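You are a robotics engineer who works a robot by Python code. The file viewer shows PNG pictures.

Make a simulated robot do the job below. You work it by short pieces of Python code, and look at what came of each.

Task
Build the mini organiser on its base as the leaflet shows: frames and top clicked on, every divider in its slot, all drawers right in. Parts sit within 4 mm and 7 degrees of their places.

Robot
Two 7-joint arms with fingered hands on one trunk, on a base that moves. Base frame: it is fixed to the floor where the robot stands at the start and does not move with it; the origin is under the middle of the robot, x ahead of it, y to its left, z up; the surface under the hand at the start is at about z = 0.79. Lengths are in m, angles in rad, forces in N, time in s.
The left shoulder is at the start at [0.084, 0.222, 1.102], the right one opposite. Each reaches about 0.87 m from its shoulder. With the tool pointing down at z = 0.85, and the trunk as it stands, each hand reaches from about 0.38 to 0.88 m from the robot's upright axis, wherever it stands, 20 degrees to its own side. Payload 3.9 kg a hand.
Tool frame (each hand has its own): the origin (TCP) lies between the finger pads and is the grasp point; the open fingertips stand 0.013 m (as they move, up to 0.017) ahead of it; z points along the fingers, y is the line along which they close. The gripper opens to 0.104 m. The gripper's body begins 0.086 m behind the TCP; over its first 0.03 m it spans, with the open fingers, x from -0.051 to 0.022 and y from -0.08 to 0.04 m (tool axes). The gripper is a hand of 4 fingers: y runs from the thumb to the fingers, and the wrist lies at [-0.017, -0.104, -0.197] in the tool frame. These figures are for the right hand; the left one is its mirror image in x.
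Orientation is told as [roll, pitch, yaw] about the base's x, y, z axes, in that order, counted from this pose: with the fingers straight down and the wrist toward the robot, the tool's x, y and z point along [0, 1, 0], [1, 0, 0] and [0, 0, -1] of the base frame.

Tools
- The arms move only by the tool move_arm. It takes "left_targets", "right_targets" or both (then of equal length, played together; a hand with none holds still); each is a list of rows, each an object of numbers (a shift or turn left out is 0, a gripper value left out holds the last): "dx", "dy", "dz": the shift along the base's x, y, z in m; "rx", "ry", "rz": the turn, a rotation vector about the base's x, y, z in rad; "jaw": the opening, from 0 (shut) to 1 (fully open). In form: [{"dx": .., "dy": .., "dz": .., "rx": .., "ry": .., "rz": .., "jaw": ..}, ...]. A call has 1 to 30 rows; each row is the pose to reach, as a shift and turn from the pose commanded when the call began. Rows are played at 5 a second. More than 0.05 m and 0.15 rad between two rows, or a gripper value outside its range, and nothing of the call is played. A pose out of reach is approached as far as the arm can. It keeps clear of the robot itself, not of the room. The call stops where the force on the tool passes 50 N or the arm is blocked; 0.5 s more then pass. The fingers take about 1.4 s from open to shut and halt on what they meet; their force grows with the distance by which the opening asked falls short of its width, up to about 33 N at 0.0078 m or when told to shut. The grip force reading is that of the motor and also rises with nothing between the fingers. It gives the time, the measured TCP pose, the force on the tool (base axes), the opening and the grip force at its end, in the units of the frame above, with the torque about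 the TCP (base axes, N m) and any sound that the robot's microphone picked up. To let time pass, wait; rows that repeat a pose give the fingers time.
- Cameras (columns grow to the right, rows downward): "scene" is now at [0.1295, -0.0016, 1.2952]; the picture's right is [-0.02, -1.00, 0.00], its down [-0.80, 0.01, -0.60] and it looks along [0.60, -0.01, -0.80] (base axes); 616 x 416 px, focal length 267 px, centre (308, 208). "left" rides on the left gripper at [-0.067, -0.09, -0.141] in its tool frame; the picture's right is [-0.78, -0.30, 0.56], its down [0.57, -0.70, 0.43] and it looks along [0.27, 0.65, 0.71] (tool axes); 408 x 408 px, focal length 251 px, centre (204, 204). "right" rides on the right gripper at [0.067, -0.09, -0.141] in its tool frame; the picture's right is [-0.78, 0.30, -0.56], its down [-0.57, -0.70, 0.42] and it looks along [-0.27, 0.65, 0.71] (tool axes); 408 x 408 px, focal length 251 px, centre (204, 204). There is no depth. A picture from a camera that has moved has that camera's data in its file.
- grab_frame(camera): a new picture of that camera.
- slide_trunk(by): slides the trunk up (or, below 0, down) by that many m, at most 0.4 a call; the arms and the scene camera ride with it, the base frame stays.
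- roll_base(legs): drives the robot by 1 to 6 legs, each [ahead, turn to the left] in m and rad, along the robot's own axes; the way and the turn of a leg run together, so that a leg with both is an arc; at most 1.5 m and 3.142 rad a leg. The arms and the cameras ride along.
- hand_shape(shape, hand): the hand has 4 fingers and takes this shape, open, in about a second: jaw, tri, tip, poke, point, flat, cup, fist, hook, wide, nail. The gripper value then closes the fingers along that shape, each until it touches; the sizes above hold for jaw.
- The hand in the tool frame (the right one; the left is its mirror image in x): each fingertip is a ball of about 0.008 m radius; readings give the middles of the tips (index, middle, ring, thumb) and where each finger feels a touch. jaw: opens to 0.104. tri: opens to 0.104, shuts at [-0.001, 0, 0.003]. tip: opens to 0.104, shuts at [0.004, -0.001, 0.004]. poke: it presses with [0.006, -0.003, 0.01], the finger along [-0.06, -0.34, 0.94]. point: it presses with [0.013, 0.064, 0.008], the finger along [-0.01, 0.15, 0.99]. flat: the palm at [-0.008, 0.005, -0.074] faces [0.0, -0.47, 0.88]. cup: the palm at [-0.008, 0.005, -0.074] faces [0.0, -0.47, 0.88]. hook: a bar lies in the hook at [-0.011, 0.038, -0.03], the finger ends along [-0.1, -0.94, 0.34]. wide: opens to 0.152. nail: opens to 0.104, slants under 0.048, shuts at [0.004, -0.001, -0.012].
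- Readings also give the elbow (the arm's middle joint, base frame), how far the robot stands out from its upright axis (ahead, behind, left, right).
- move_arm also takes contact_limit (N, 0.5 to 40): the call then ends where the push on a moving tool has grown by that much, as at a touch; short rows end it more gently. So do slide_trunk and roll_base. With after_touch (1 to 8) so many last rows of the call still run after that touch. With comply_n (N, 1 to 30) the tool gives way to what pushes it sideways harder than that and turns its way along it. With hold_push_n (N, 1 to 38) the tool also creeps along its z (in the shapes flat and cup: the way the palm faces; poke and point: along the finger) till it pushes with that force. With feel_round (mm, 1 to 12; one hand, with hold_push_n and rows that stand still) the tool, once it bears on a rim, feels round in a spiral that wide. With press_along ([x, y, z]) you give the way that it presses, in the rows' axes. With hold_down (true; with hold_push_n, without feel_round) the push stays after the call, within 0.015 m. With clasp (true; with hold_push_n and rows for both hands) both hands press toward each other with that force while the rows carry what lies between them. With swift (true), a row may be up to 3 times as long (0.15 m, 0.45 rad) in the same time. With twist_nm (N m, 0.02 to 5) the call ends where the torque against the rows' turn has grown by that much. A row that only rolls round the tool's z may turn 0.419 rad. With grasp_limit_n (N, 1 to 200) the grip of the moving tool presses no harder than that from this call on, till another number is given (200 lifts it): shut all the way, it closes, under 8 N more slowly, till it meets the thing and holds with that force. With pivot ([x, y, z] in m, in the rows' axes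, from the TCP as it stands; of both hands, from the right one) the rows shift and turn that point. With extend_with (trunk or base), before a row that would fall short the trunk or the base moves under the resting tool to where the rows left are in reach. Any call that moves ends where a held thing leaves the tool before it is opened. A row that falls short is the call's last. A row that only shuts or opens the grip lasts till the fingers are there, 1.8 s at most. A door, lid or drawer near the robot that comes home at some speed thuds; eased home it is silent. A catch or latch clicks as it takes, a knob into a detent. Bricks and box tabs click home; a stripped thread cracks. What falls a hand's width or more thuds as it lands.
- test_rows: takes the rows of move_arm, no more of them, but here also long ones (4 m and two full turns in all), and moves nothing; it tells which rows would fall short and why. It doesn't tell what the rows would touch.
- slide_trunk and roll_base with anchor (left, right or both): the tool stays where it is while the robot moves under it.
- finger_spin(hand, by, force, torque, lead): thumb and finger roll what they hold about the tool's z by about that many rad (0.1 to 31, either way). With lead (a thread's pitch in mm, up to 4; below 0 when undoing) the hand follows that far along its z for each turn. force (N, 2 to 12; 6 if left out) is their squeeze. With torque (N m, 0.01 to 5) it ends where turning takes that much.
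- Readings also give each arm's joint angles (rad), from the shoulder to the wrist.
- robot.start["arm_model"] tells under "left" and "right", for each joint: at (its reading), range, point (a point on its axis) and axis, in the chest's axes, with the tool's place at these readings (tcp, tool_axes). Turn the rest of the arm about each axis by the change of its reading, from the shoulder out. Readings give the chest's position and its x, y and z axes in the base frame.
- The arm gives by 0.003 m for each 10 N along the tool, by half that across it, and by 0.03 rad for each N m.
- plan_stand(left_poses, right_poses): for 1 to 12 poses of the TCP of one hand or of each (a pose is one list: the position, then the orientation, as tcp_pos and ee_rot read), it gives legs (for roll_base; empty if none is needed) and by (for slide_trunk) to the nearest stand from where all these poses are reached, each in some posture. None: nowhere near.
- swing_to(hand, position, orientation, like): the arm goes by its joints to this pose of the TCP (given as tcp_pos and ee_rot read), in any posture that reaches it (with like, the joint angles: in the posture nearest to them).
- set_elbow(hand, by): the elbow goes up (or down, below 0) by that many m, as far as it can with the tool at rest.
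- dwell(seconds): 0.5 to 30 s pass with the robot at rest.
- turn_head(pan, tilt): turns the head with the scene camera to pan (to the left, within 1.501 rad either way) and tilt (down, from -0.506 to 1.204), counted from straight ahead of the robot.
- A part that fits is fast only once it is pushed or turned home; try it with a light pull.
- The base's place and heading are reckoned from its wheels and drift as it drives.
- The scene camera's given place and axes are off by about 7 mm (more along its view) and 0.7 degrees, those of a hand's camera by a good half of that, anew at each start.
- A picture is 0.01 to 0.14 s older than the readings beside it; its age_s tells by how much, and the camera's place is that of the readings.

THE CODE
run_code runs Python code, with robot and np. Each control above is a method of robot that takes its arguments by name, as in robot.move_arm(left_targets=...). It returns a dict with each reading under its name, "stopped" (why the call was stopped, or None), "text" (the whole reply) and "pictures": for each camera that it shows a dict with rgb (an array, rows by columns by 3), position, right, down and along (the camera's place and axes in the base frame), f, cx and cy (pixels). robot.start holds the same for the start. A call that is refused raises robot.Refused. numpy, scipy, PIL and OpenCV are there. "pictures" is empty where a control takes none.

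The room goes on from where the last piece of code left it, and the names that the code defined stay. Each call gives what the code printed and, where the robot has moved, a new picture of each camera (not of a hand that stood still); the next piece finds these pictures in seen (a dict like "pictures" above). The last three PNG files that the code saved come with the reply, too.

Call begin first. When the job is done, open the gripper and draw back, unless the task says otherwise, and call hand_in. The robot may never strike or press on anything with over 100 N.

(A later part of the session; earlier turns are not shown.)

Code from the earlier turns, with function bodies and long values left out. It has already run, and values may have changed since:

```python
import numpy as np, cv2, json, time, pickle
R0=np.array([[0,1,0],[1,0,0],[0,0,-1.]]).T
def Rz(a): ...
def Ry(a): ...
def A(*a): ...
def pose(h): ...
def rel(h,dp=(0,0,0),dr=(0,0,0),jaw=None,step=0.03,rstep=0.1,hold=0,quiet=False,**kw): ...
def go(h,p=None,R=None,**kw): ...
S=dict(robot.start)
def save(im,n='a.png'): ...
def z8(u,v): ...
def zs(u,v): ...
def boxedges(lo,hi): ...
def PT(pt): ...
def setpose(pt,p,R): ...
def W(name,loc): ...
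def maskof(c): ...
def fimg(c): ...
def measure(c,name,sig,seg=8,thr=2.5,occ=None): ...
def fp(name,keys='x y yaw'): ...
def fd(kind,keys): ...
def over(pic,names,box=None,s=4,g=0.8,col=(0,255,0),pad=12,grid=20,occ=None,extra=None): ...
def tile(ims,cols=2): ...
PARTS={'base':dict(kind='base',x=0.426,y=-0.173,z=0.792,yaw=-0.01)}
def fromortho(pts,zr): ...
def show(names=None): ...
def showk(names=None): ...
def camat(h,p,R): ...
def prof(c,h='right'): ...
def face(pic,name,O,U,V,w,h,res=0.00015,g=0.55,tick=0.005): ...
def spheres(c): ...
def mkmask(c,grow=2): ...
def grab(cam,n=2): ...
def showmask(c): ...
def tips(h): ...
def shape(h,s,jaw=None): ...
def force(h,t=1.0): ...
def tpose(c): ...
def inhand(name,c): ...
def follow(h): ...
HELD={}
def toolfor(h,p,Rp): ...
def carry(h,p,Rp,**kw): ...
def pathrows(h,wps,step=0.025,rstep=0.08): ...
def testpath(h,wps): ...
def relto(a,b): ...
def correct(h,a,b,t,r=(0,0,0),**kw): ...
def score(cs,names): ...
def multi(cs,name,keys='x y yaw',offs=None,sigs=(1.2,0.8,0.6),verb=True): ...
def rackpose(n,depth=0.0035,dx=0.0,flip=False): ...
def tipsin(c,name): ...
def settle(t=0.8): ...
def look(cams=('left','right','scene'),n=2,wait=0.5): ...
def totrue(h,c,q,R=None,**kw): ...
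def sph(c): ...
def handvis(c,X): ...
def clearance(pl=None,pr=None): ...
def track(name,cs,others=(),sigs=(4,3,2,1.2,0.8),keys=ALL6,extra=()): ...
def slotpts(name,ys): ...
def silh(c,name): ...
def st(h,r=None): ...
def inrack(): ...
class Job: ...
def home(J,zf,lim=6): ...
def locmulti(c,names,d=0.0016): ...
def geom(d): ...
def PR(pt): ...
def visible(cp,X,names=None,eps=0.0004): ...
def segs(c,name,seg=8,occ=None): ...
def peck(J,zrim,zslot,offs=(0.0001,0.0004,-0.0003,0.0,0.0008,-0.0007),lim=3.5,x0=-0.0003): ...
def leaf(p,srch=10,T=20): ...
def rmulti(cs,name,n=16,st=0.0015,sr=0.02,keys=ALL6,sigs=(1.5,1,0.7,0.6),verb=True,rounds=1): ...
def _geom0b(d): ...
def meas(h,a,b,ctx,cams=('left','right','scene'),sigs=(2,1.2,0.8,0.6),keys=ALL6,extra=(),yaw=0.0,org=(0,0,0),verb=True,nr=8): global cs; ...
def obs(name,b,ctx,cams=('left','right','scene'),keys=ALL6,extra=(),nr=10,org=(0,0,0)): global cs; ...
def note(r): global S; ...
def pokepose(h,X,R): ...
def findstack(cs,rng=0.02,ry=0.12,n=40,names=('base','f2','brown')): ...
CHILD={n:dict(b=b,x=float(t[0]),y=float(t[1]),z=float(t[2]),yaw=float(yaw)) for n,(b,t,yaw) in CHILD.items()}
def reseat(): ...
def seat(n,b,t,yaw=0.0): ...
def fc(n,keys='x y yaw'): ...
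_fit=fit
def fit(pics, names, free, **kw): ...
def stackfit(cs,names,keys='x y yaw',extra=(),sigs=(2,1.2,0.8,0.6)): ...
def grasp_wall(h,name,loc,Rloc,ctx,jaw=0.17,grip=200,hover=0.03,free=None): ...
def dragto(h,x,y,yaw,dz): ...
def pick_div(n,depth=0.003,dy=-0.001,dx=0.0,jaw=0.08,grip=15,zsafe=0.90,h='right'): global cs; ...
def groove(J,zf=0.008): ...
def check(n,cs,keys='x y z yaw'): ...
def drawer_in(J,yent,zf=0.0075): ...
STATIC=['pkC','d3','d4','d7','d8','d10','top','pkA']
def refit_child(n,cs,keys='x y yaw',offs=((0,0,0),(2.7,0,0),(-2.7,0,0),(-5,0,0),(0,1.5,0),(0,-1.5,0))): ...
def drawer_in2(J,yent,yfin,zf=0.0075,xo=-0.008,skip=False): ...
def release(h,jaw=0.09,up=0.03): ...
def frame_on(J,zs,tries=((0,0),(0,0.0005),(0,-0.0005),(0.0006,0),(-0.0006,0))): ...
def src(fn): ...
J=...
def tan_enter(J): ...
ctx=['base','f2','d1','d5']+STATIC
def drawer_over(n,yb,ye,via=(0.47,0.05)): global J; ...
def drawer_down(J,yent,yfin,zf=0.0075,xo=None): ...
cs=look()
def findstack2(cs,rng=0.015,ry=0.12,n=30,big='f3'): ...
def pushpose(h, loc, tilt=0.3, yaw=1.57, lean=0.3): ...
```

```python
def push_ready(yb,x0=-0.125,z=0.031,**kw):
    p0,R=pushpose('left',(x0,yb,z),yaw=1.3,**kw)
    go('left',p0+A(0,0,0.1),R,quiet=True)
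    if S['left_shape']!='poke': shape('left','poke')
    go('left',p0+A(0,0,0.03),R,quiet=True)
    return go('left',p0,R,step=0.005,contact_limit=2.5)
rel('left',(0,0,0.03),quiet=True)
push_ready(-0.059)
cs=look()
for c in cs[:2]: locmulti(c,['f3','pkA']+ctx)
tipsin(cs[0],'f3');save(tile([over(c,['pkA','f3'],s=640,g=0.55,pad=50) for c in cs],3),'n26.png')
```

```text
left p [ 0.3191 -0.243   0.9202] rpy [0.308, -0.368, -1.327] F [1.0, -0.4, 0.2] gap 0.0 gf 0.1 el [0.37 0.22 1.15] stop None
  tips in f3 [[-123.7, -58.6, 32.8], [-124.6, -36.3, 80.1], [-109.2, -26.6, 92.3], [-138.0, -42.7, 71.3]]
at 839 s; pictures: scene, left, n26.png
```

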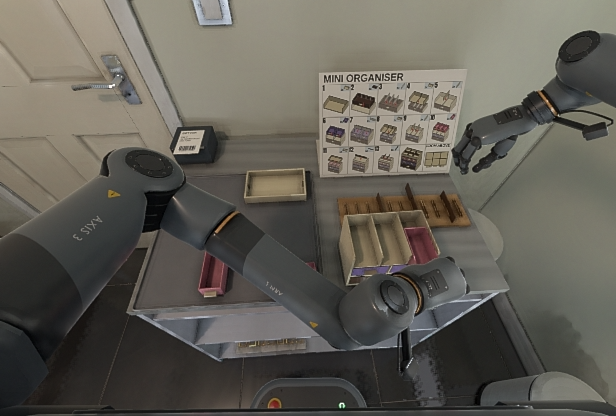

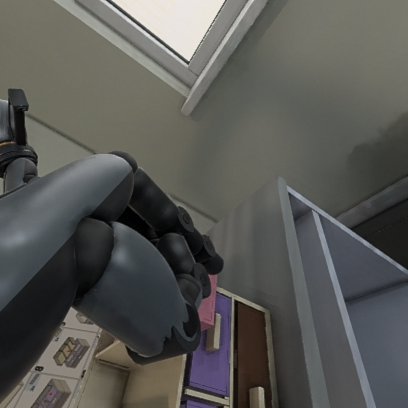

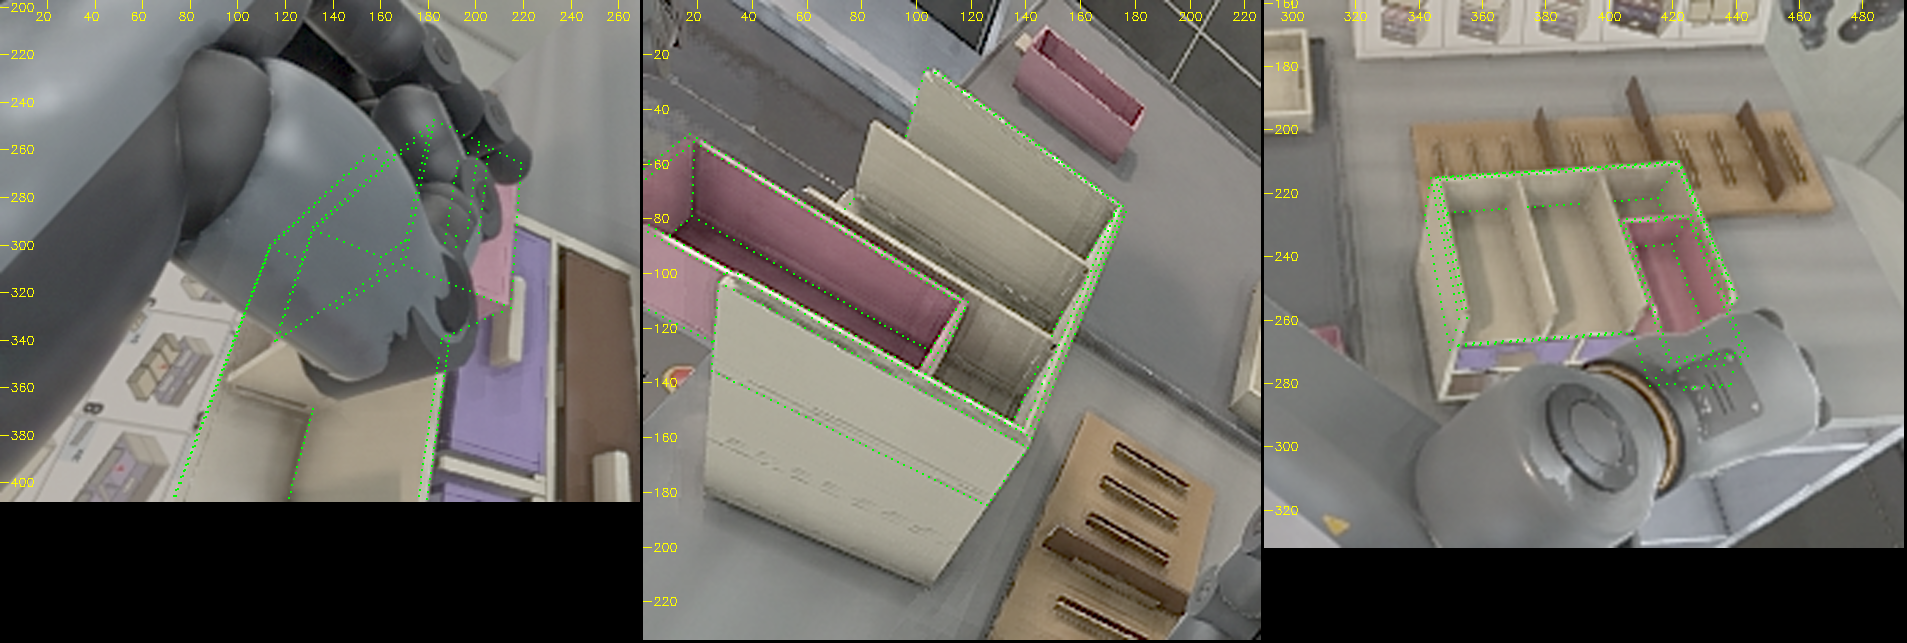

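```python
ex=lambda: PR(PARTS['f3'])[:,0]
def drawer_x(n,guess=None):
    global cs
    cs=look()
    for c in cs[:2]: locmulti(c,['f3']+ctx)
    stackfit(cs,['base','f2','f3','d1','d5'],sigs=(1.5,1,0.7));show(['base'])
    if guess is not None: CHILD[n]['x']=guess;reseat()
    refit_child(n,cs,offs=((0,0,0),(2.7,0,0),(-2.7,0,0),(-5,0,0),(5,0,0)));tipsin(cs[0],'f3');return CHILD[n]['x']
rel('left',(0,0,-0.003),step=0.002,quiet=True)
rel('left',ex()*0.038,step=0.003,contact_limit=2.5)
drawer_x('pkA',-0.013)
save(tile([over(c,['pkA'],s=640,g=0.55,pad=50) for c in cs],3),'n27.png')
```

```text
left p [ 0.3579 -0.24    0.916 ] rpy [0.309, -0.367, -1.33] F [0.7, -1.0, -1.3] gap 0.0 gf 0.2 el [0.37 0.23 1.16] stop None
segs 608 / 595 med |r| 0.23 x=432.2(0.3) y=-179.4(0.3) yaw=74.8(1.8)
base x=432.2 y=-179.4 z=790.4 yaw=74.8 rx=0.0 ry=0.0
  multi pkA [(53, (0.0, 0.0, 0.0)), (50, (-0.4, 0.0, 0.0)), (42, (6.2, 0.0, 0.0)), (42, (3.1, 0.1, 0.0)), (42, (-3.9, 0.0, 0.0))]
  pkA in f3: t [-14.02 -58.86   7.4 ] r [  0.    0.  -10.6]
  tips in f3 [[-85.9, -58.0, 29.1], [-86.6, -35.8, 76.5], [-71.2, -26.1, 88.7], [-100.1, -42.1, 67.7]]
at 843 s; pictures: scene, left, n27.png
```

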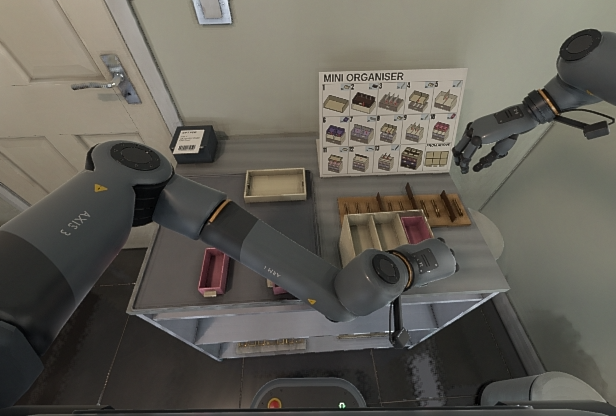

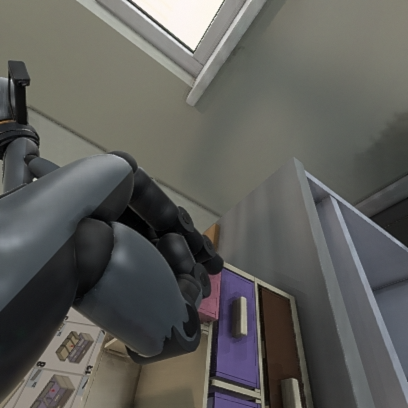

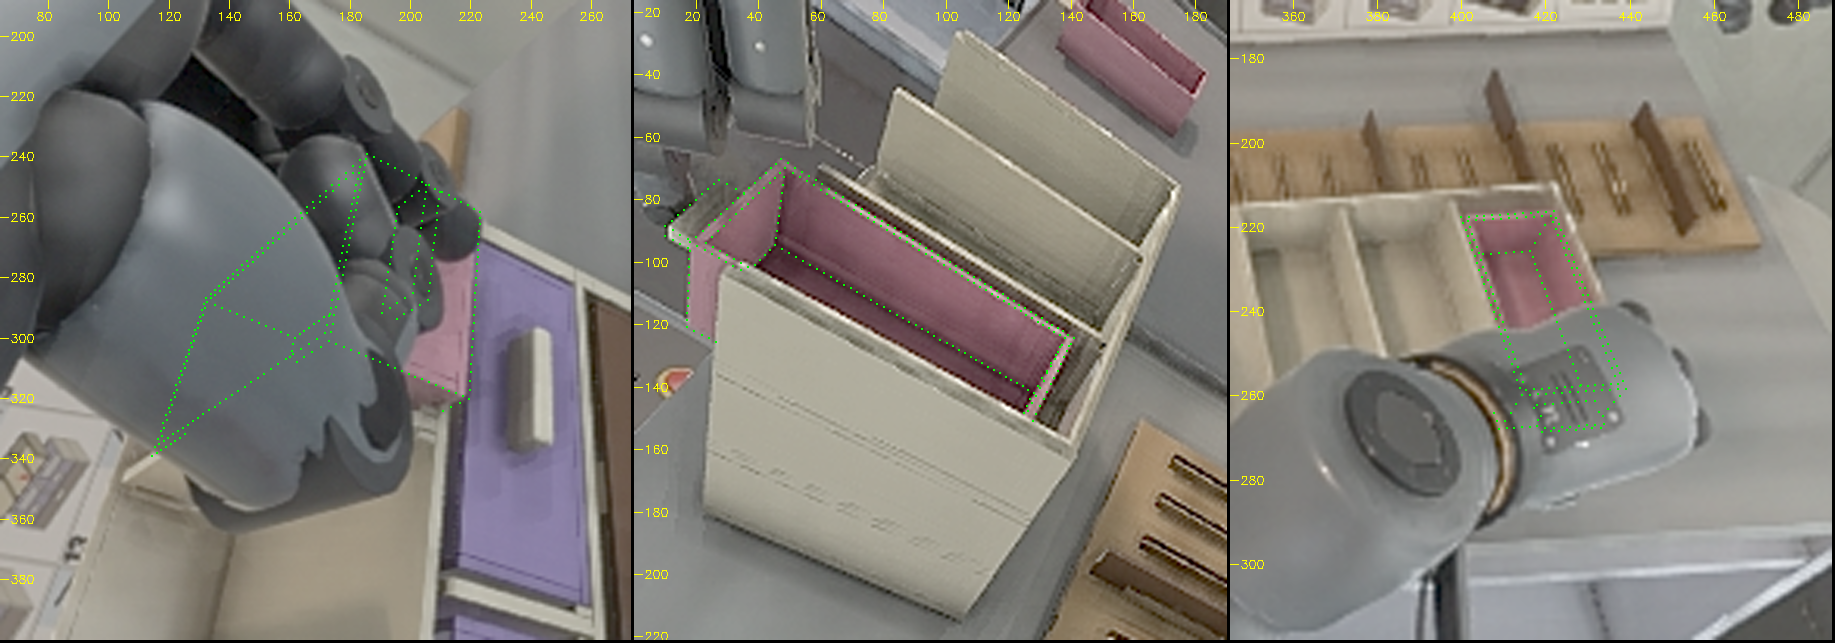

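```python
rel('left',ex()*0.0125,step=0.001,contact_limit=2.0)
drawer_x('pkA',-0.002)
save(tile([over(c,['pkA'],s=640,g=0.55,pad=50) for c in cs],3),'n28.png')
```

```text
left p [ 0.3679 -0.2386  0.9169] rpy [0.309, -0.367, -1.33] F [-1.1, -0.4, -0.2] gap 0.0 gf 0.0 el [0.37 0.23 1.16] stop None
segs 616 / 602 med |r| 0.23 x=432.1(0.3) y=-179.2(0.3) yaw=74.3(1.8)
base x=432.1 y=-179.2 z=790.4 yaw=74.3 rx=0.0 ry=0.0
  multi pkA [(44, (0.0, 0.0, 0.0)), (42, (-3.7, 0.0, 0.0)), (39, (-2.7, 0.1, 0.0)), (38, (3.2, 0.0, 0.0)), (33, (6.0, -0.0, 0.0))]
  pkA in f3: t [ -2.64 -58.93   7.4 ] r [  0.    0.  -13.5]
  tips in f3 [[-74.1, -57.4, 30.3], [-74.9, -35.3, 77.7], [-59.5, -25.6, 89.9], [-88.0, -42.7, 68.8]]
at 846 s; pictures: scene, left, n28.png
```

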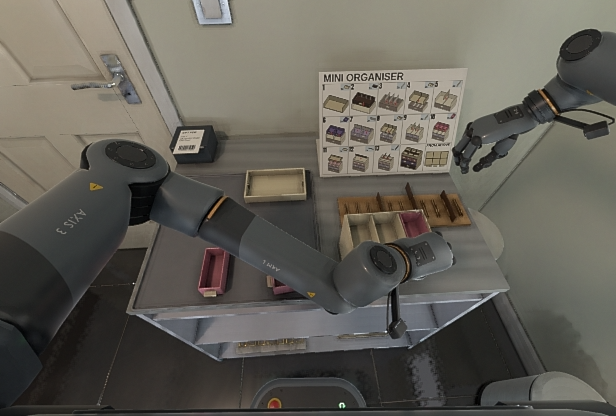

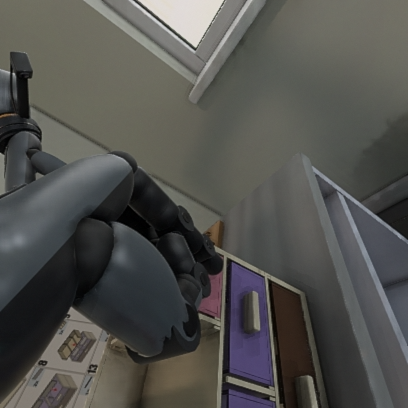

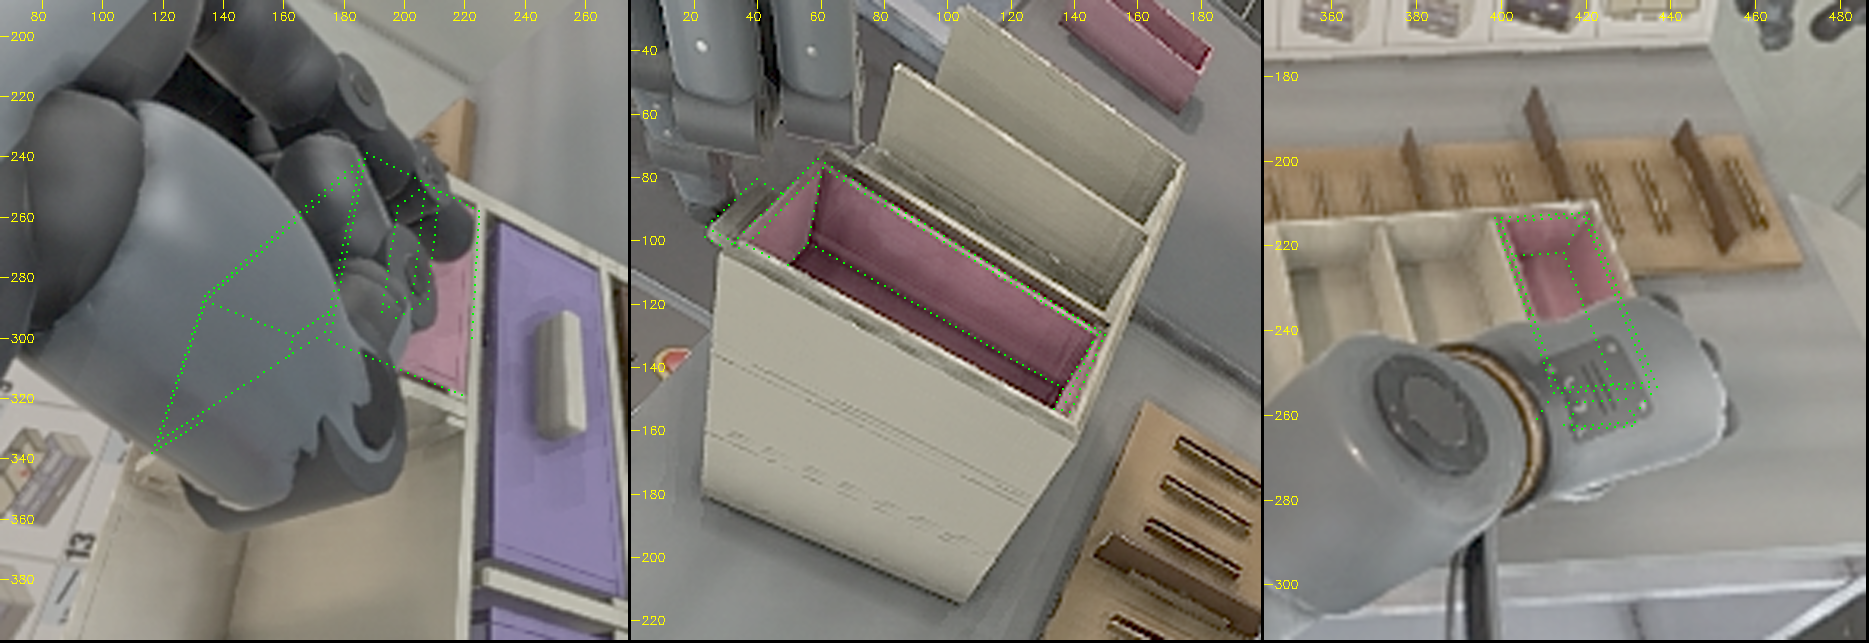

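```python
ey=lambda: PR(PARTS['f3'])[:,1]
rel('left',ex()*0.002,step=0.001,contact_limit=1.5);force('left')
drawer_x('pkA',-0.002)
rel('left',-ex()*0.005,step=0.003,quiet=True)
c=look(['left'])[0];locmulti(c,['f3','pkA']+ctx);T=tipsin(c,'f3')[0]
rel('left',ey()*(-0.0295-T[1]),step=0.01,quiet=True)
rel('left',ex()*(-0.066-T[0]),step=0.002,contact_limit=2)
c=look(['left'])[0];locmulti(c,['f3','pkA']+ctx);T=tipsin(c,'f3')[0]
rel('left',ex()*(-0.0612-T[0])+ey()*(-0.0295-T[1]),step=0.001,contact_limit=1.5);force('left')
drawer_x('pkA');check('d5',cs,'x y z yaw ry');reseat()
save(tile([over(c,['d5'],s=640,g=0.55,pad=50) for c in cs],3),'n29.png')
```

```text
left p [ 0.3687 -0.2389  0.9161] rpy [0.309, -0.367, -1.33] F [-2.2, -0.7, -0.3] gap 0.0 gf 0.0 el [0.37 0.23 1.16] stop None
  dwell left F [-2.2, -0.5, -1.0] T [0.03, 0.03, -0.01]
segs 623 / 611 med |r| 0.23 x=432.3(0.3) y=-179.1(0.3) yaw=75.5(1.8)
base x=432.3 y=-179.1 z=790.4 yaw=75.5 rx=0.0 ry=0.0
  multi pkA [(42, (0.0, 0.0, 0.0)), (38, (-2.7, 0.2, 0.0)), (36, (3.1, 0.1, 0.0)), (34, (-4.3, 0.4, 0.0)), (33, (5.5, 0.1, 0.0))]
  pkA in f3: t [ -2.33 -59.23   7.4 ] r [ 0.   0.  -4.3]
  tips in f3 [[-74.1, -57.5, 30.4], [-74.8, -35.3, 77.8], [-59.4, -25.6, 90.0], [-88.1, -43.1, 68.5]]
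  tips in f3 [[-77.0, -55.5, 29.9], [-78.0, -34.0, 76.9], [-62.6, -24.3, 89.1], [-91.8, -41.0, 67.5]]
left p [ 0.3748 -0.2144  0.9165] rpy [0.309, -0.365, -1.329] F [-1.1, 0.6, -0.1] gap 0.0 gf 0.0 el [0.37 0.26 1.17] stop None
  tips in f3 [[-66.2, -32.0, 30.1], [-67.2, -10.4, 77.1], [-51.8, -0.7, 89.4], [-81.0, -17.4, 67.7]]
left p [ 0.3797 -0.2103  0.9166] rpy [0.309, -0.365, -1.329] F [-1.4, 0.1, 0.2] gap 0.0 gf 0.1 el [0.37 0.26 1.17] stop stopped in row 6 (left hand): the force on the tool changed by as much as w
  dwell left F [-0.6, 1.0, -0.1] T [0.02, -0.01, 0.01]
segs 678 / 667 med |r| 0.21 x=432.2(0.3) y=-179.2(0.3) yaw=76.2(1.6)
base x=432.2 y=-179.2 z=790.4 yaw=76.2 rx=0.0 ry=0.0
  multi pkA [(44, (0.0, 0.0, 0.0)), (42, (-3.0, 0.0, 0.0)), (40, (2.7, 0.0, 0.0)), (35, (-4.7, -0.0, 0.0)), (31, (5.1, -0.0, 0.0))]
  pkA in f3: t [ -2.24 -59.24   7.4 ] r [ 0.   0.  -4.3]
  tips in f3 [[-61.1, -28.9, 30.4], [-62.0, -7.4, 77.4], [-46.6, 2.3, 89.6], [-75.8, -14.3, 68.1]]
segs 20 / 20 med |r| 0.02 x=430.9(3.9) y=-209.3(1.4) z=890.9(1.4) yaw=67.8(31.9) ry=-2.4(28.2)
  d5 in f3: t [ -3.59 -29.93   7.92] r [-0.  -2.4 -8.4]
at 857 s; pictures: scene, left, n29.png
```

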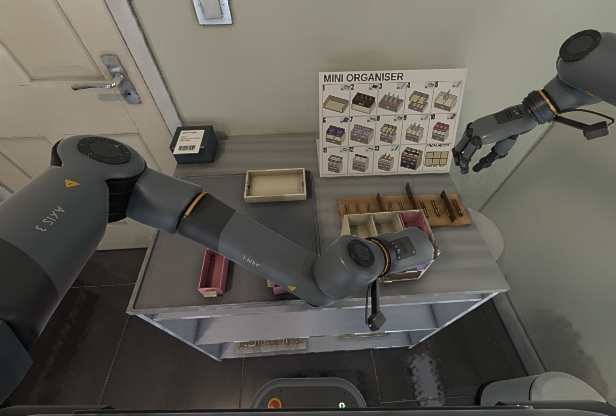

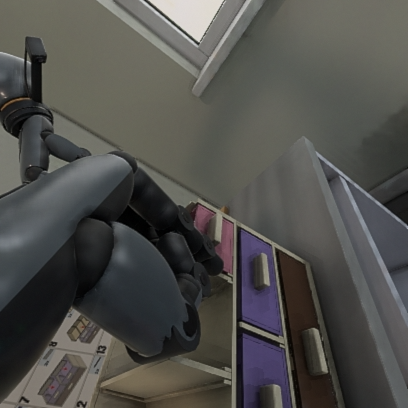

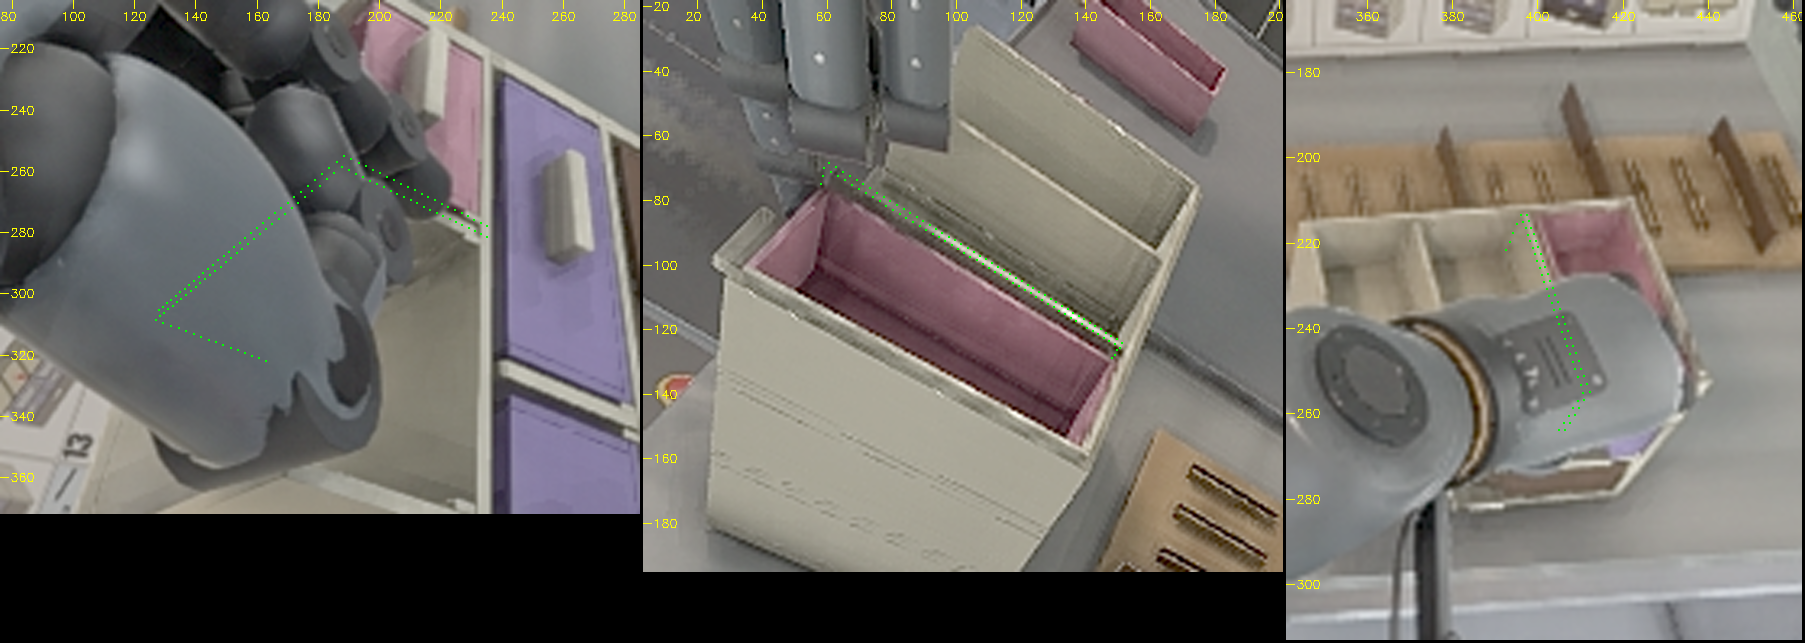

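```python
seat('d5','f3',(-0.0025,-0.0297,0.0073))
rel('left',-ex()*0.015,step=0.005,quiet=True);rel('left',(0,0,0.1),quiet=True)
def fetch_pink(name,Rloc,via):
    loc=(0.0509,-0.002,0.029)
    Rg=PR(PARTS[name])@Rloc@R0;q=W(name,loc)-Rg@A(0,0,0.0035)
    if not testpath('left',[(via,Rg),(q+A(0,0,0.05),Rg),(q,Rg)]): return False
    go('left',via,Rg,quiet=True)
    if S['left_shape']!='tri': shape('left','tri',0.17)
    return grasp_wall('left',name,loc,Rloc,STATIC+['base'])
def lift_pink(n,yaw=0.05):
    global cs
    rel('left',(0,0,0.02),step=0.004,contact_limit=5);rel('left',(0,0,0.04),step=0.01,quiet=True);tips('left')
    cs=look();follow('left')
    locmulti(cs[0],STATIC+['base']);locmulti(cs[1],STATIC+['base','f2','f3'])
    p,R=tpose(cs[0]);X=p+R@A(0,0,0.003);Rp=Rz(yaw)@PR(PARTS[n]);setpose(PARTS[n],X-Rp@A(0.0509,-0.002,0.029),Rp)
    rmulti(cs,n,n=24,st=0.003,sr=0.05,sigs=(5,3,1.5,0.8,0.6),rounds=2);inhand(n,cs[0]);show([n])
STATIC[:]=['pkC','d4','d7','d10','top']
if fetch_pink('pkB',Rz(-0.04)@Ry(-0.04),A(0.44,0.15,1.0)):
    lift_pink('pkB')
    save(tile([over(c,['pkB'],s=620,g=0.55,pad=30) for c in (cs[0],cs[2])],3),'n30.png')
```

```text
11 every row is in reach
segs 241 / 244 med |r| 0.22 x=400.7(0.5) y=222.3(0.5) yaw=52.4(3.0)
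left p [0.4512 0.2205 0.8268] rpy [0.007, -0.042, 0.012] F [-0.7, 0.2, -0.6] gap 0.0173 gf 0.0 el [0.   0.3  0.95] stop None
  tips in pkB [[66.6, -11.3, 28.2], [66.0, 7.9, 28.4], [41.7, 27.9, 84.8], [32.6, -1.7, 27.8]]
  in hand [  0.7 -51.5  29.3] [-6. 39. 37.]
left p [0.4513 0.2206 0.8267] rpy [0.008, -0.044, 0.013] F [-0.5, 0.4, -0.3] gap 0.0002 gf 33.1 el [0.   0.3  0.95] stop None
  tips [[-0.0068, 0.008, 0.0035], [0.0113, 0.0058, 0.0042], [0.0298, -0.0064, -0.0615], [0.0013, -0.0048, 0.0017]] [('left_touch', [[-0.0078, 0.0028, 0.0025], [0.0115, 0.0021, 0.0032], None, [0.0018, 0.0002, 0.0023]])]
left p [0.4532 0.2209 0.8463] rpy [0.009, -0.044, 0.013] F [0.2, 0.1, -0.7] gap 0.0002 gf 33.4 el [0.01 0.3  0.95] stop None
  tips [[-0.007, 0.007, 0.0039], [0.0113, 0.0058, 0.0042], [0.0296, -0.0059, -0.0649], [0.0013, -0.0048, 0.0017]] [('left_touch', [[-0.008, 0.0031, 0.0027], [0.0109, 0.0019, 0.0028], None, [0.0003, 0.0, 0.0015]])]
  rmulti pkB [(81, (0.0, 0.0, 0.0)), (81, (-0.0, -0.0, 0.0)), (81, (0.0, 0.0, -0.0)), (81, (0.0, -0.0, 0.0)), (81, (-0.0, -0.0, 0.0))]
  in hand [ -0.4 -52.4  27.3] [-10.  46.  57.]
pkB x=399.9 y=221.8 z=856.1 yaw=72.7 rx=-3.9 ry=5.1
at 877 s; pictures: scene, left, n30.png
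```

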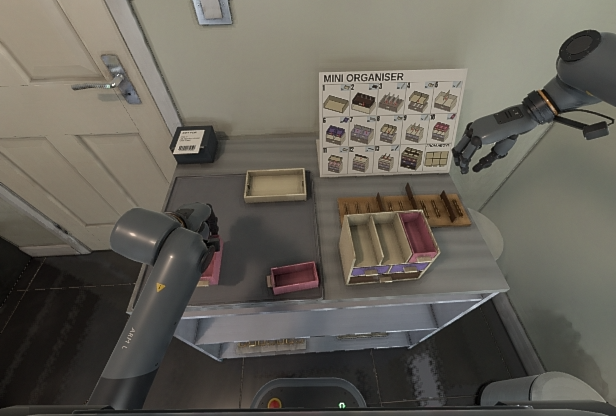

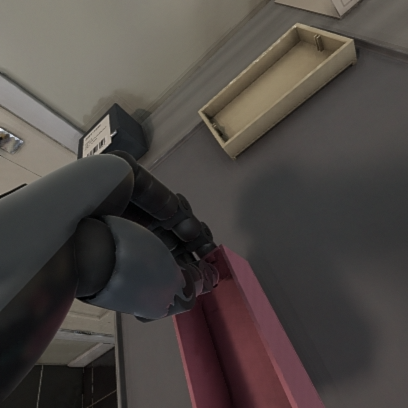

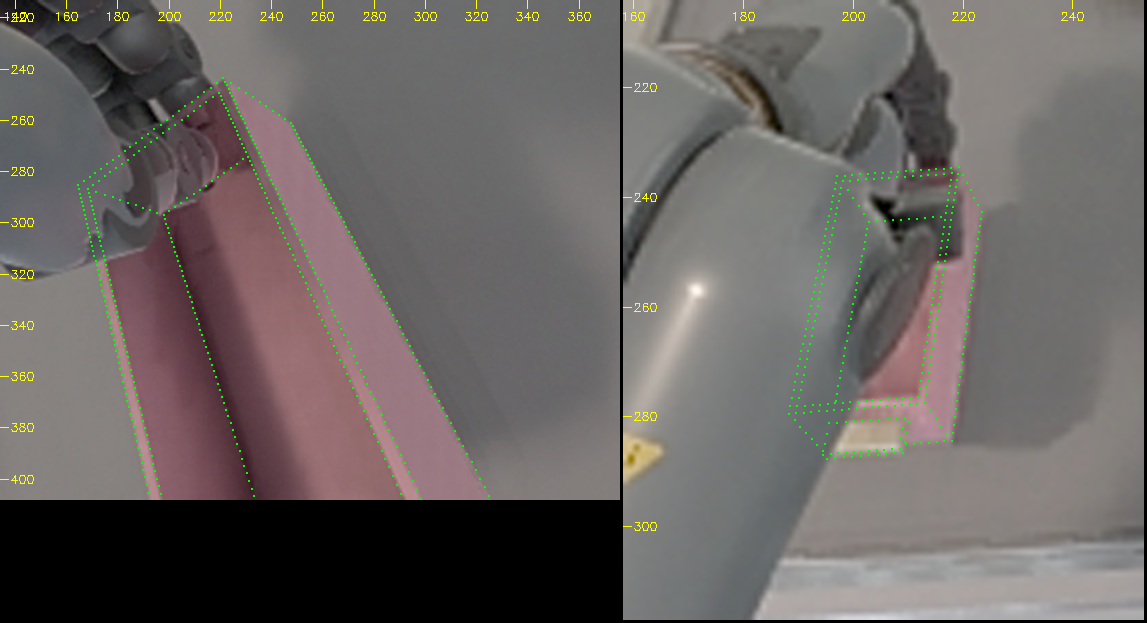

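```python
XO=-0.041
ctx=['base','f2','d1','d5','pkA']+STATIC
ok=drawer_over('pkB',0.0,0.0,via=(0.5,0.1));print(ok)
if ok: J.show('n31.png',n=2,size=800)
```

```text
[ 0.4424 -0.1813  0.9787] [ 0.0112 -0.0458  0.0186] 0.1337902614325922
12 every row is in reach
  pkB/f3 t [-38.97  -0.13  66.75] r [ 2. 18. 18.] | hand [ -1.5 -52.2  27.7] | sc 118/158 F [0.49, 0.04, 0.02]
  pkB/f3 t [-41.34   0.89  55.79] r [-22.   5. -20.] | hand [ -0.8 -52.5  27.2] | sc 112/164 F [-0.23, -0.14, -0.44]
True
at 886 s; pictures: scene, left, n31.png
```

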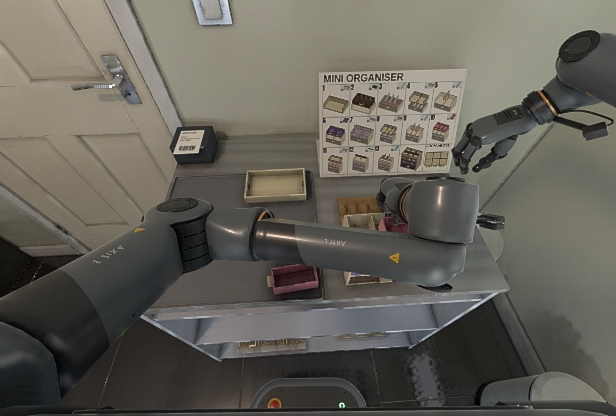

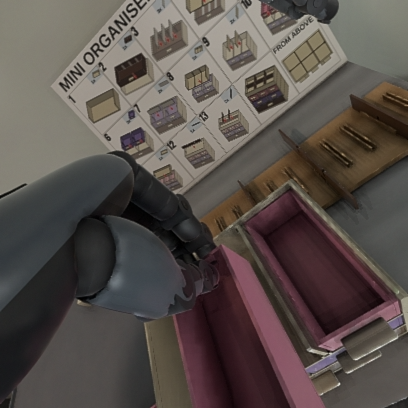

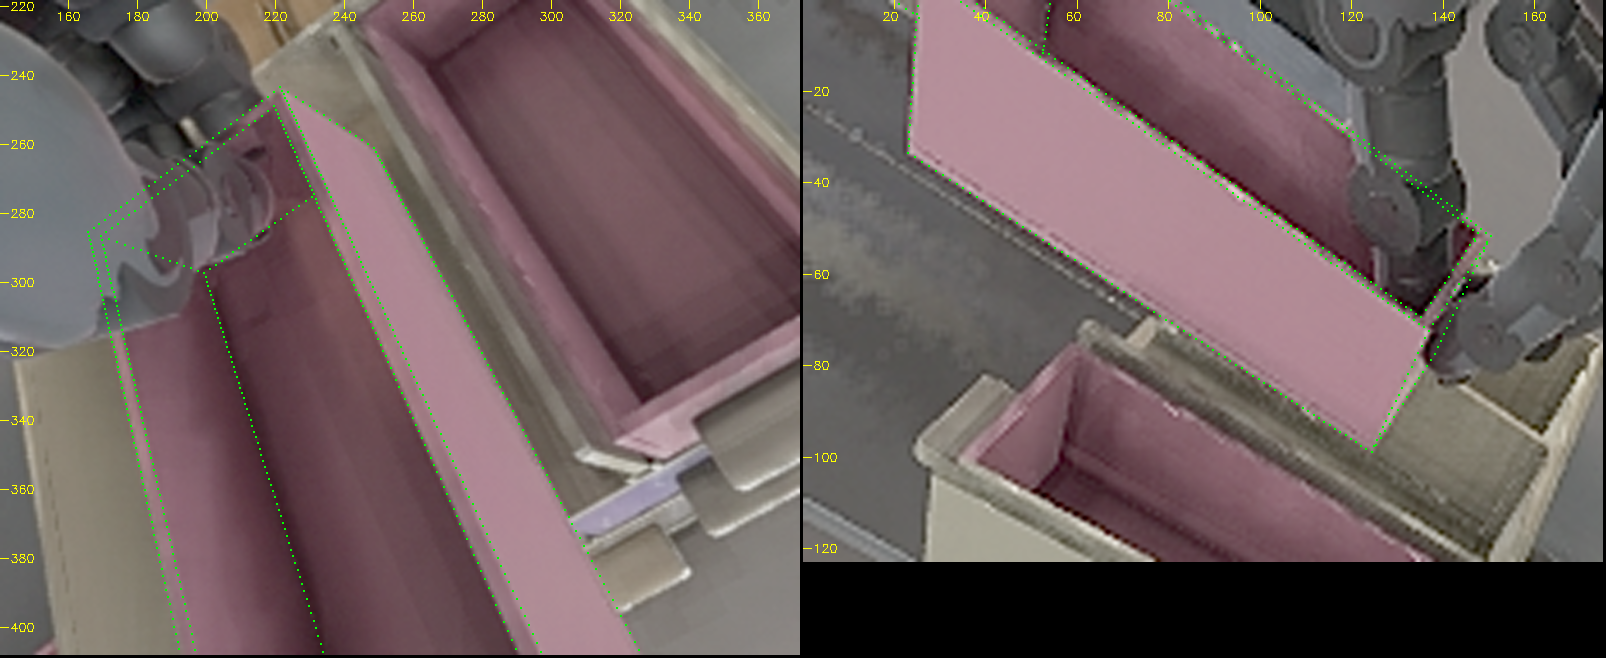

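```python
print(drawer_down(J,0.0,0.0));J.show('n32.png',n=2,size=800,pad=50)
```

```text
pkB/f3 t [-41.61   0.25  54.23] r [ 4.  2. -2.] | hand [ -0.8 -52.4  27.4] | sc 109/159 F [-0.6, 0.15, -0.56]
  pkB/f3 t [-41.3   -0.4   39.72] r [ 3. -5. 12.] | hand [ -1.7 -52.8  27.7] | sc 101/156 F [-0.4, -0.48, -0.53]
  pkB/f3 t [-40.93  -0.18  16.93] r [-6. -4.  4.] | hand [ -1.8 -53.   27.9] | sc 109/155 F [0.2, 0.29, -0.51]
  pkB/f3 t [-41.32  -0.4   14.57] r [-0. -2. -3.] | hand [ -1.8 -52.7  27.9] | sc 106/153 F [0.22, -0.03, -0.27]
left p [ 0.4421 -0.183   0.9199] rpy [0.03, -0.061, 0.002] F [-0.2, -0.9, 0.2] gap 0.0002 gf 32.9 el [0.35 0.18 1.12] stop stopped in row 10 (left hand): the force on the tool changed by as much as 
  pkB/f3 t [-41.52   0.44   7.39] r [ 0. 15. -7.] | hand [ -0.6 -53.4  27.9] | sc 91/140 F [-0.16, 0.57, 0.74]
True
at 897 s; pictures: scene, left, n32.png
```

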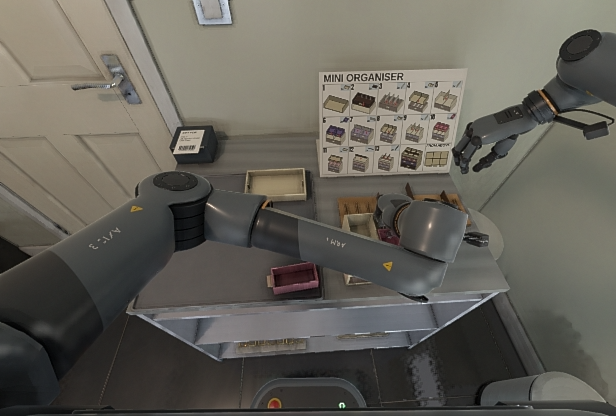

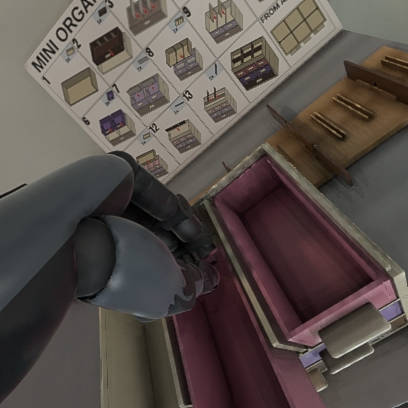

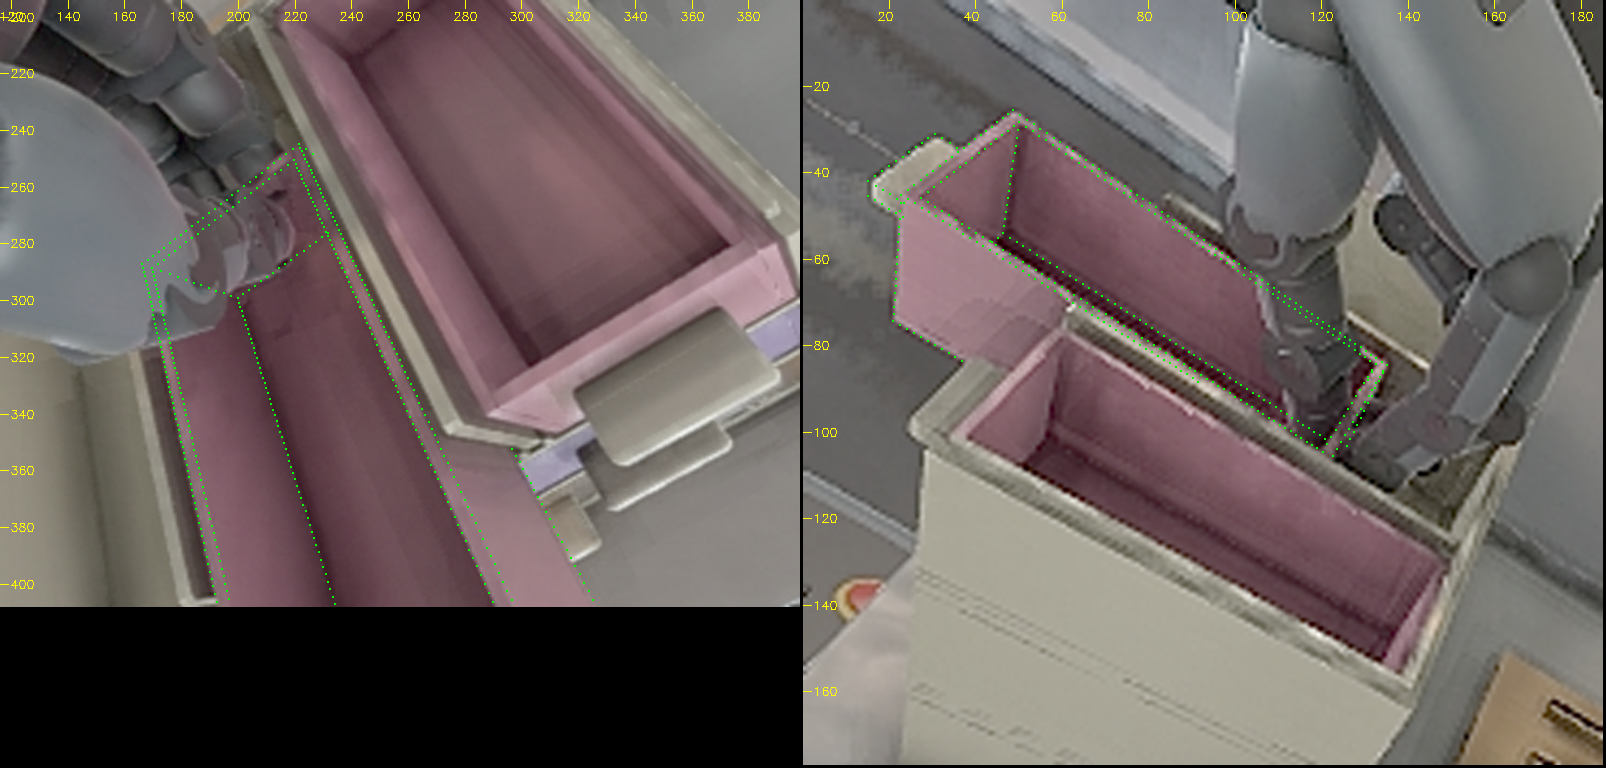

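```python
def pink_release(n,yb):
    rel('left',jaw=0.09,hold=2);HELD.pop('left',None);tips('left');force('left')
    rel('left',A(0,0,0.014),step=0.002,contact_limit=2.5);tips('left')
    rel('left',(0,0,0.035),step=0.01,quiet=True)
    seat(n,'f3',(XO,yb,0.0074));return drawer_x(n)
pink_release('pkB',0.0);J.show('n33.png',n=2,size=800,pad=50)
```

```text
left p [ 0.4423 -0.1832  0.9197] rpy [0.03, -0.061, 0.002] F [-0.4, -0.3, -0.2] gap 0.0102 gf 0.0 el [0.35 0.18 1.12] stop None
  tips [[-0.0082, 0.0113, 0.0033], [0.0108, 0.0115, 0.0045], [0.0299, -0.0068, -0.0535], [-0.0001, -0.0136, 0.0035]] []
  dwell left F [0.6, -0.3, 0.2] T [0.02, -0.02, -0.02]
left p [ 0.4424 -0.1834  0.9349] rpy [0.03, -0.061, 0.002] F [-0.6, 0.2, -0.9] gap 0.0102 gf 0.1 el [0.35 0.18 1.12] stop None
  tips [[-0.0082, 0.0113, 0.0033], [0.0108, 0.0115, 0.0045], [0.0299, -0.0068, -0.0535], [-0.0001, -0.0136, 0.0035]] []
segs 660 / 539 med |r| 0.16 x=432.3(0.2) y=-179.1(0.3) yaw=74.6(1.6)
base x=432.3 y=-179.1 z=790.4 yaw=74.6 rx=0.0 ry=0.0
  multi pkB [(122, (0.0, 0.0, 0.0)), (113, (-5.2, 0.1, 0.0)), (111, (-2.7, 0.0, 0.0)), (110, (2.1, -0.0, 0.0)), (102, (5.1, -0.0, 0.0))]
  pkB in f3: t [-41.14  -0.1    7.4 ] r [ 0.  0. -9.]
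  tips in f3 [[20.5, -13.3, 84.5], [22.1, 5.7, 83.9], [1.8, 24.7, 141.2], [-3.7, -3.4, 83.1]]
at 903 s; pictures: scene, left, n33.png
```

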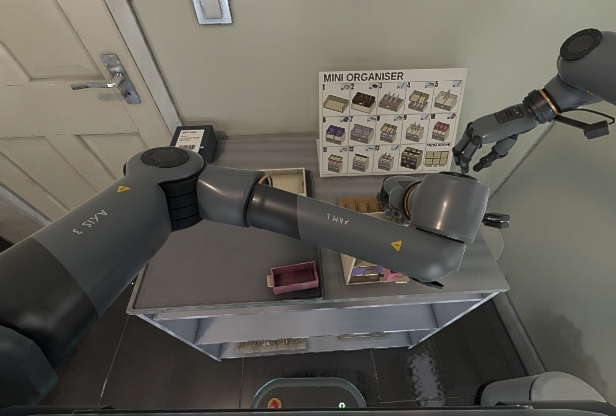

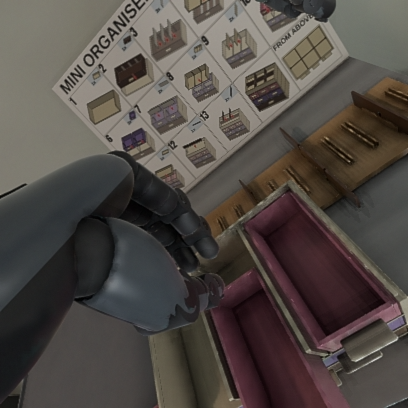

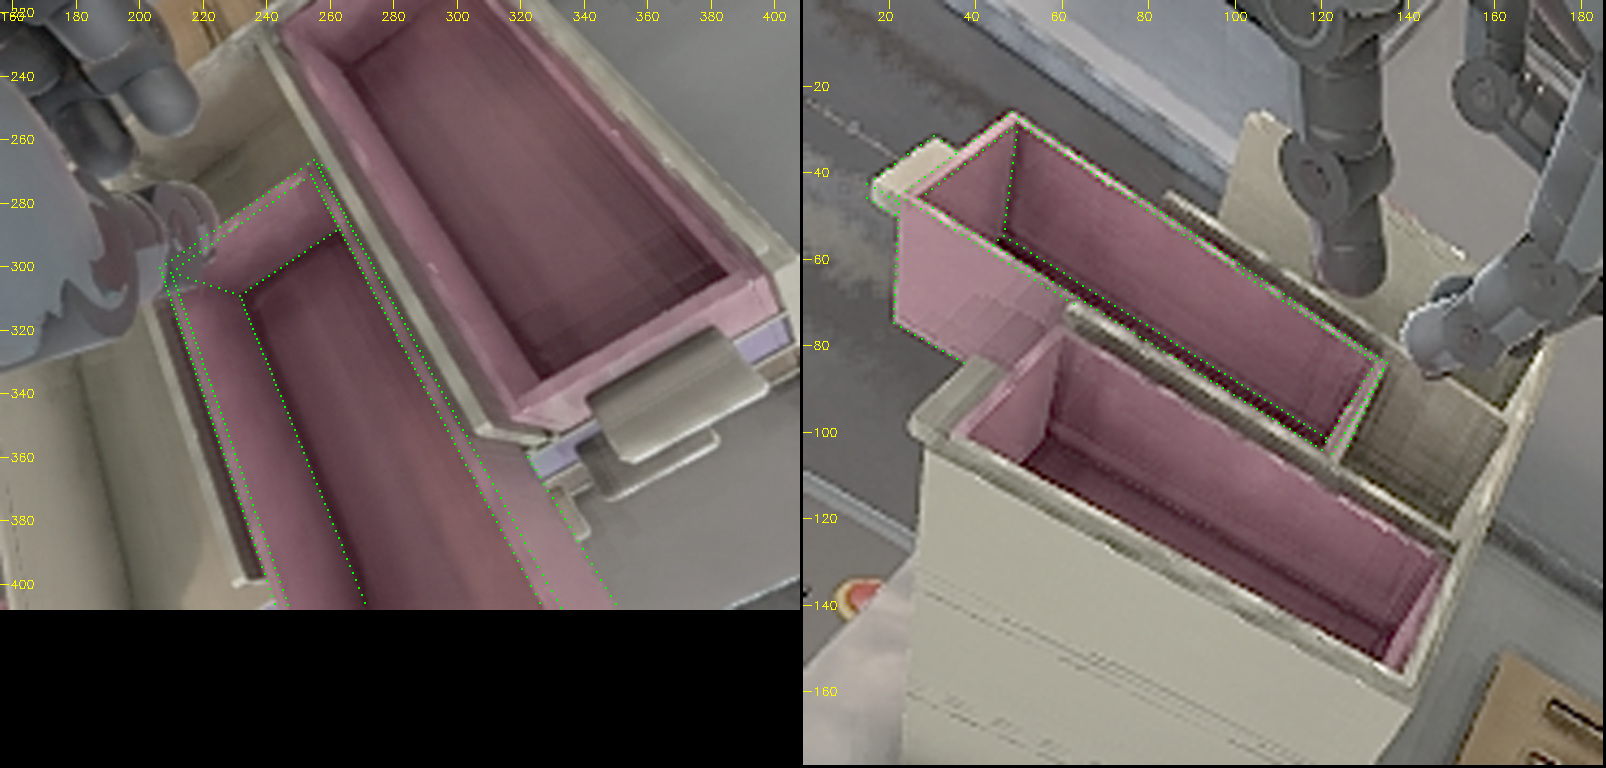

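```python
def tipnow(n=None):
    c=look(['left'])[0];locmulti(c,['f3']+([n] if n else [])+ctx);return tipsin(c,'f3')[0]
def pink_push(n,yb):
    rel('left',(0,0,0.03),quiet=True)
    p0,R=pushpose('left',(-0.125,yb,0.031),yaw=1.3)
    if not testpath('left',[(p0+A(0,0,0.1),R),(p0,R),(p0+ex()*0.052,R)]): return False
    if push_ready(yb)['stopped']: return False
    T=tipnow(n);rel('left',ey()*(yb-T[1])+A(0,0,0.029-T[2]),step=0.002,quiet=True)
    if rel('left',ex()*(-0.084-T[0]),step=0.003,contact_limit=2.5)['stopped']: drawer_x(n);return False
    T=tipnow();rel('left',ex()*(-0.0725-T[0]),step=0.001,contact_limit=2.0);force('left')
    return drawer_x(n,-0.002)
print(pink_push('pkB',0.0))
save(tile([over(c,['pkB'],s=640,g=0.55,pad=50) for c in cs],3),'n34.png')
```

```text
9 every row is in reach
left p [ 0.3139 -0.188   0.9184] rpy [0.309, -0.369, -1.325] F [0.1, -0.6, 0.5] gap 0.0 gf 0.2 el [0.37 0.26 1.17] stop None
  tips in f3 [[-126.8, 10.1, 32.9], [-126.1, 20.9, 78.5], [-112.2, 30.7, 90.9], [-148.3, 6.1, 62.3]]
left p [ 0.3585 -0.1938  0.9136] rpy [0.31, -0.37, -1.327] F [0.1, 0.2, 0.5] gap 0.0 gf 0.1 el [0.37 0.27 1.18] stop None
  tips in f3 [[-83.8, 0.5, 27.3], [-82.6, 11.6, 73.6], [-68.7, 21.4, 85.9], [-104.7, -3.2, 57.3]]
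left p [ 0.3691 -0.1931  0.9133] rpy [0.31, -0.37, -1.325] F [0.1, -0.9, -1.1] gap 0.0 gf 0.1 el [0.37 0.27 1.18] stop None
  dwell left F [0.0, 0.0, -0.2] T [-0.01, 0.01, 0.03]
segs 569 / 556 med |r| 0.23 x=432.3(0.3) y=-179.6(0.3) yaw=77.3(1.7)
base x=432.3 y=-179.6 z=790.4 yaw=77.3 rx=0.0 ry=0.0
  multi pkB [(40, (0.0, 0.0, 0.0)), (39, (-4.7, -0.0, 0.0)), (38, (-2.5, 0.1, 0.0)), (37, (-7.7, 0.0, 0.0)), (36, (3.1, 0.0, 0.0))]
  pkB in f3: t [ 0.95 -0.53  7.4 ] r [ 0.   0.  -7.4]
  tips in f3 [[-73.4, -1.3, 29.5], [-72.2, 10.7, 74.9], [-58.3, 20.5, 87.2], [-94.4, -4.9, 59.4]]
0.0009517451610308679
at 922 s; pictures: scene, left, n34.png
```

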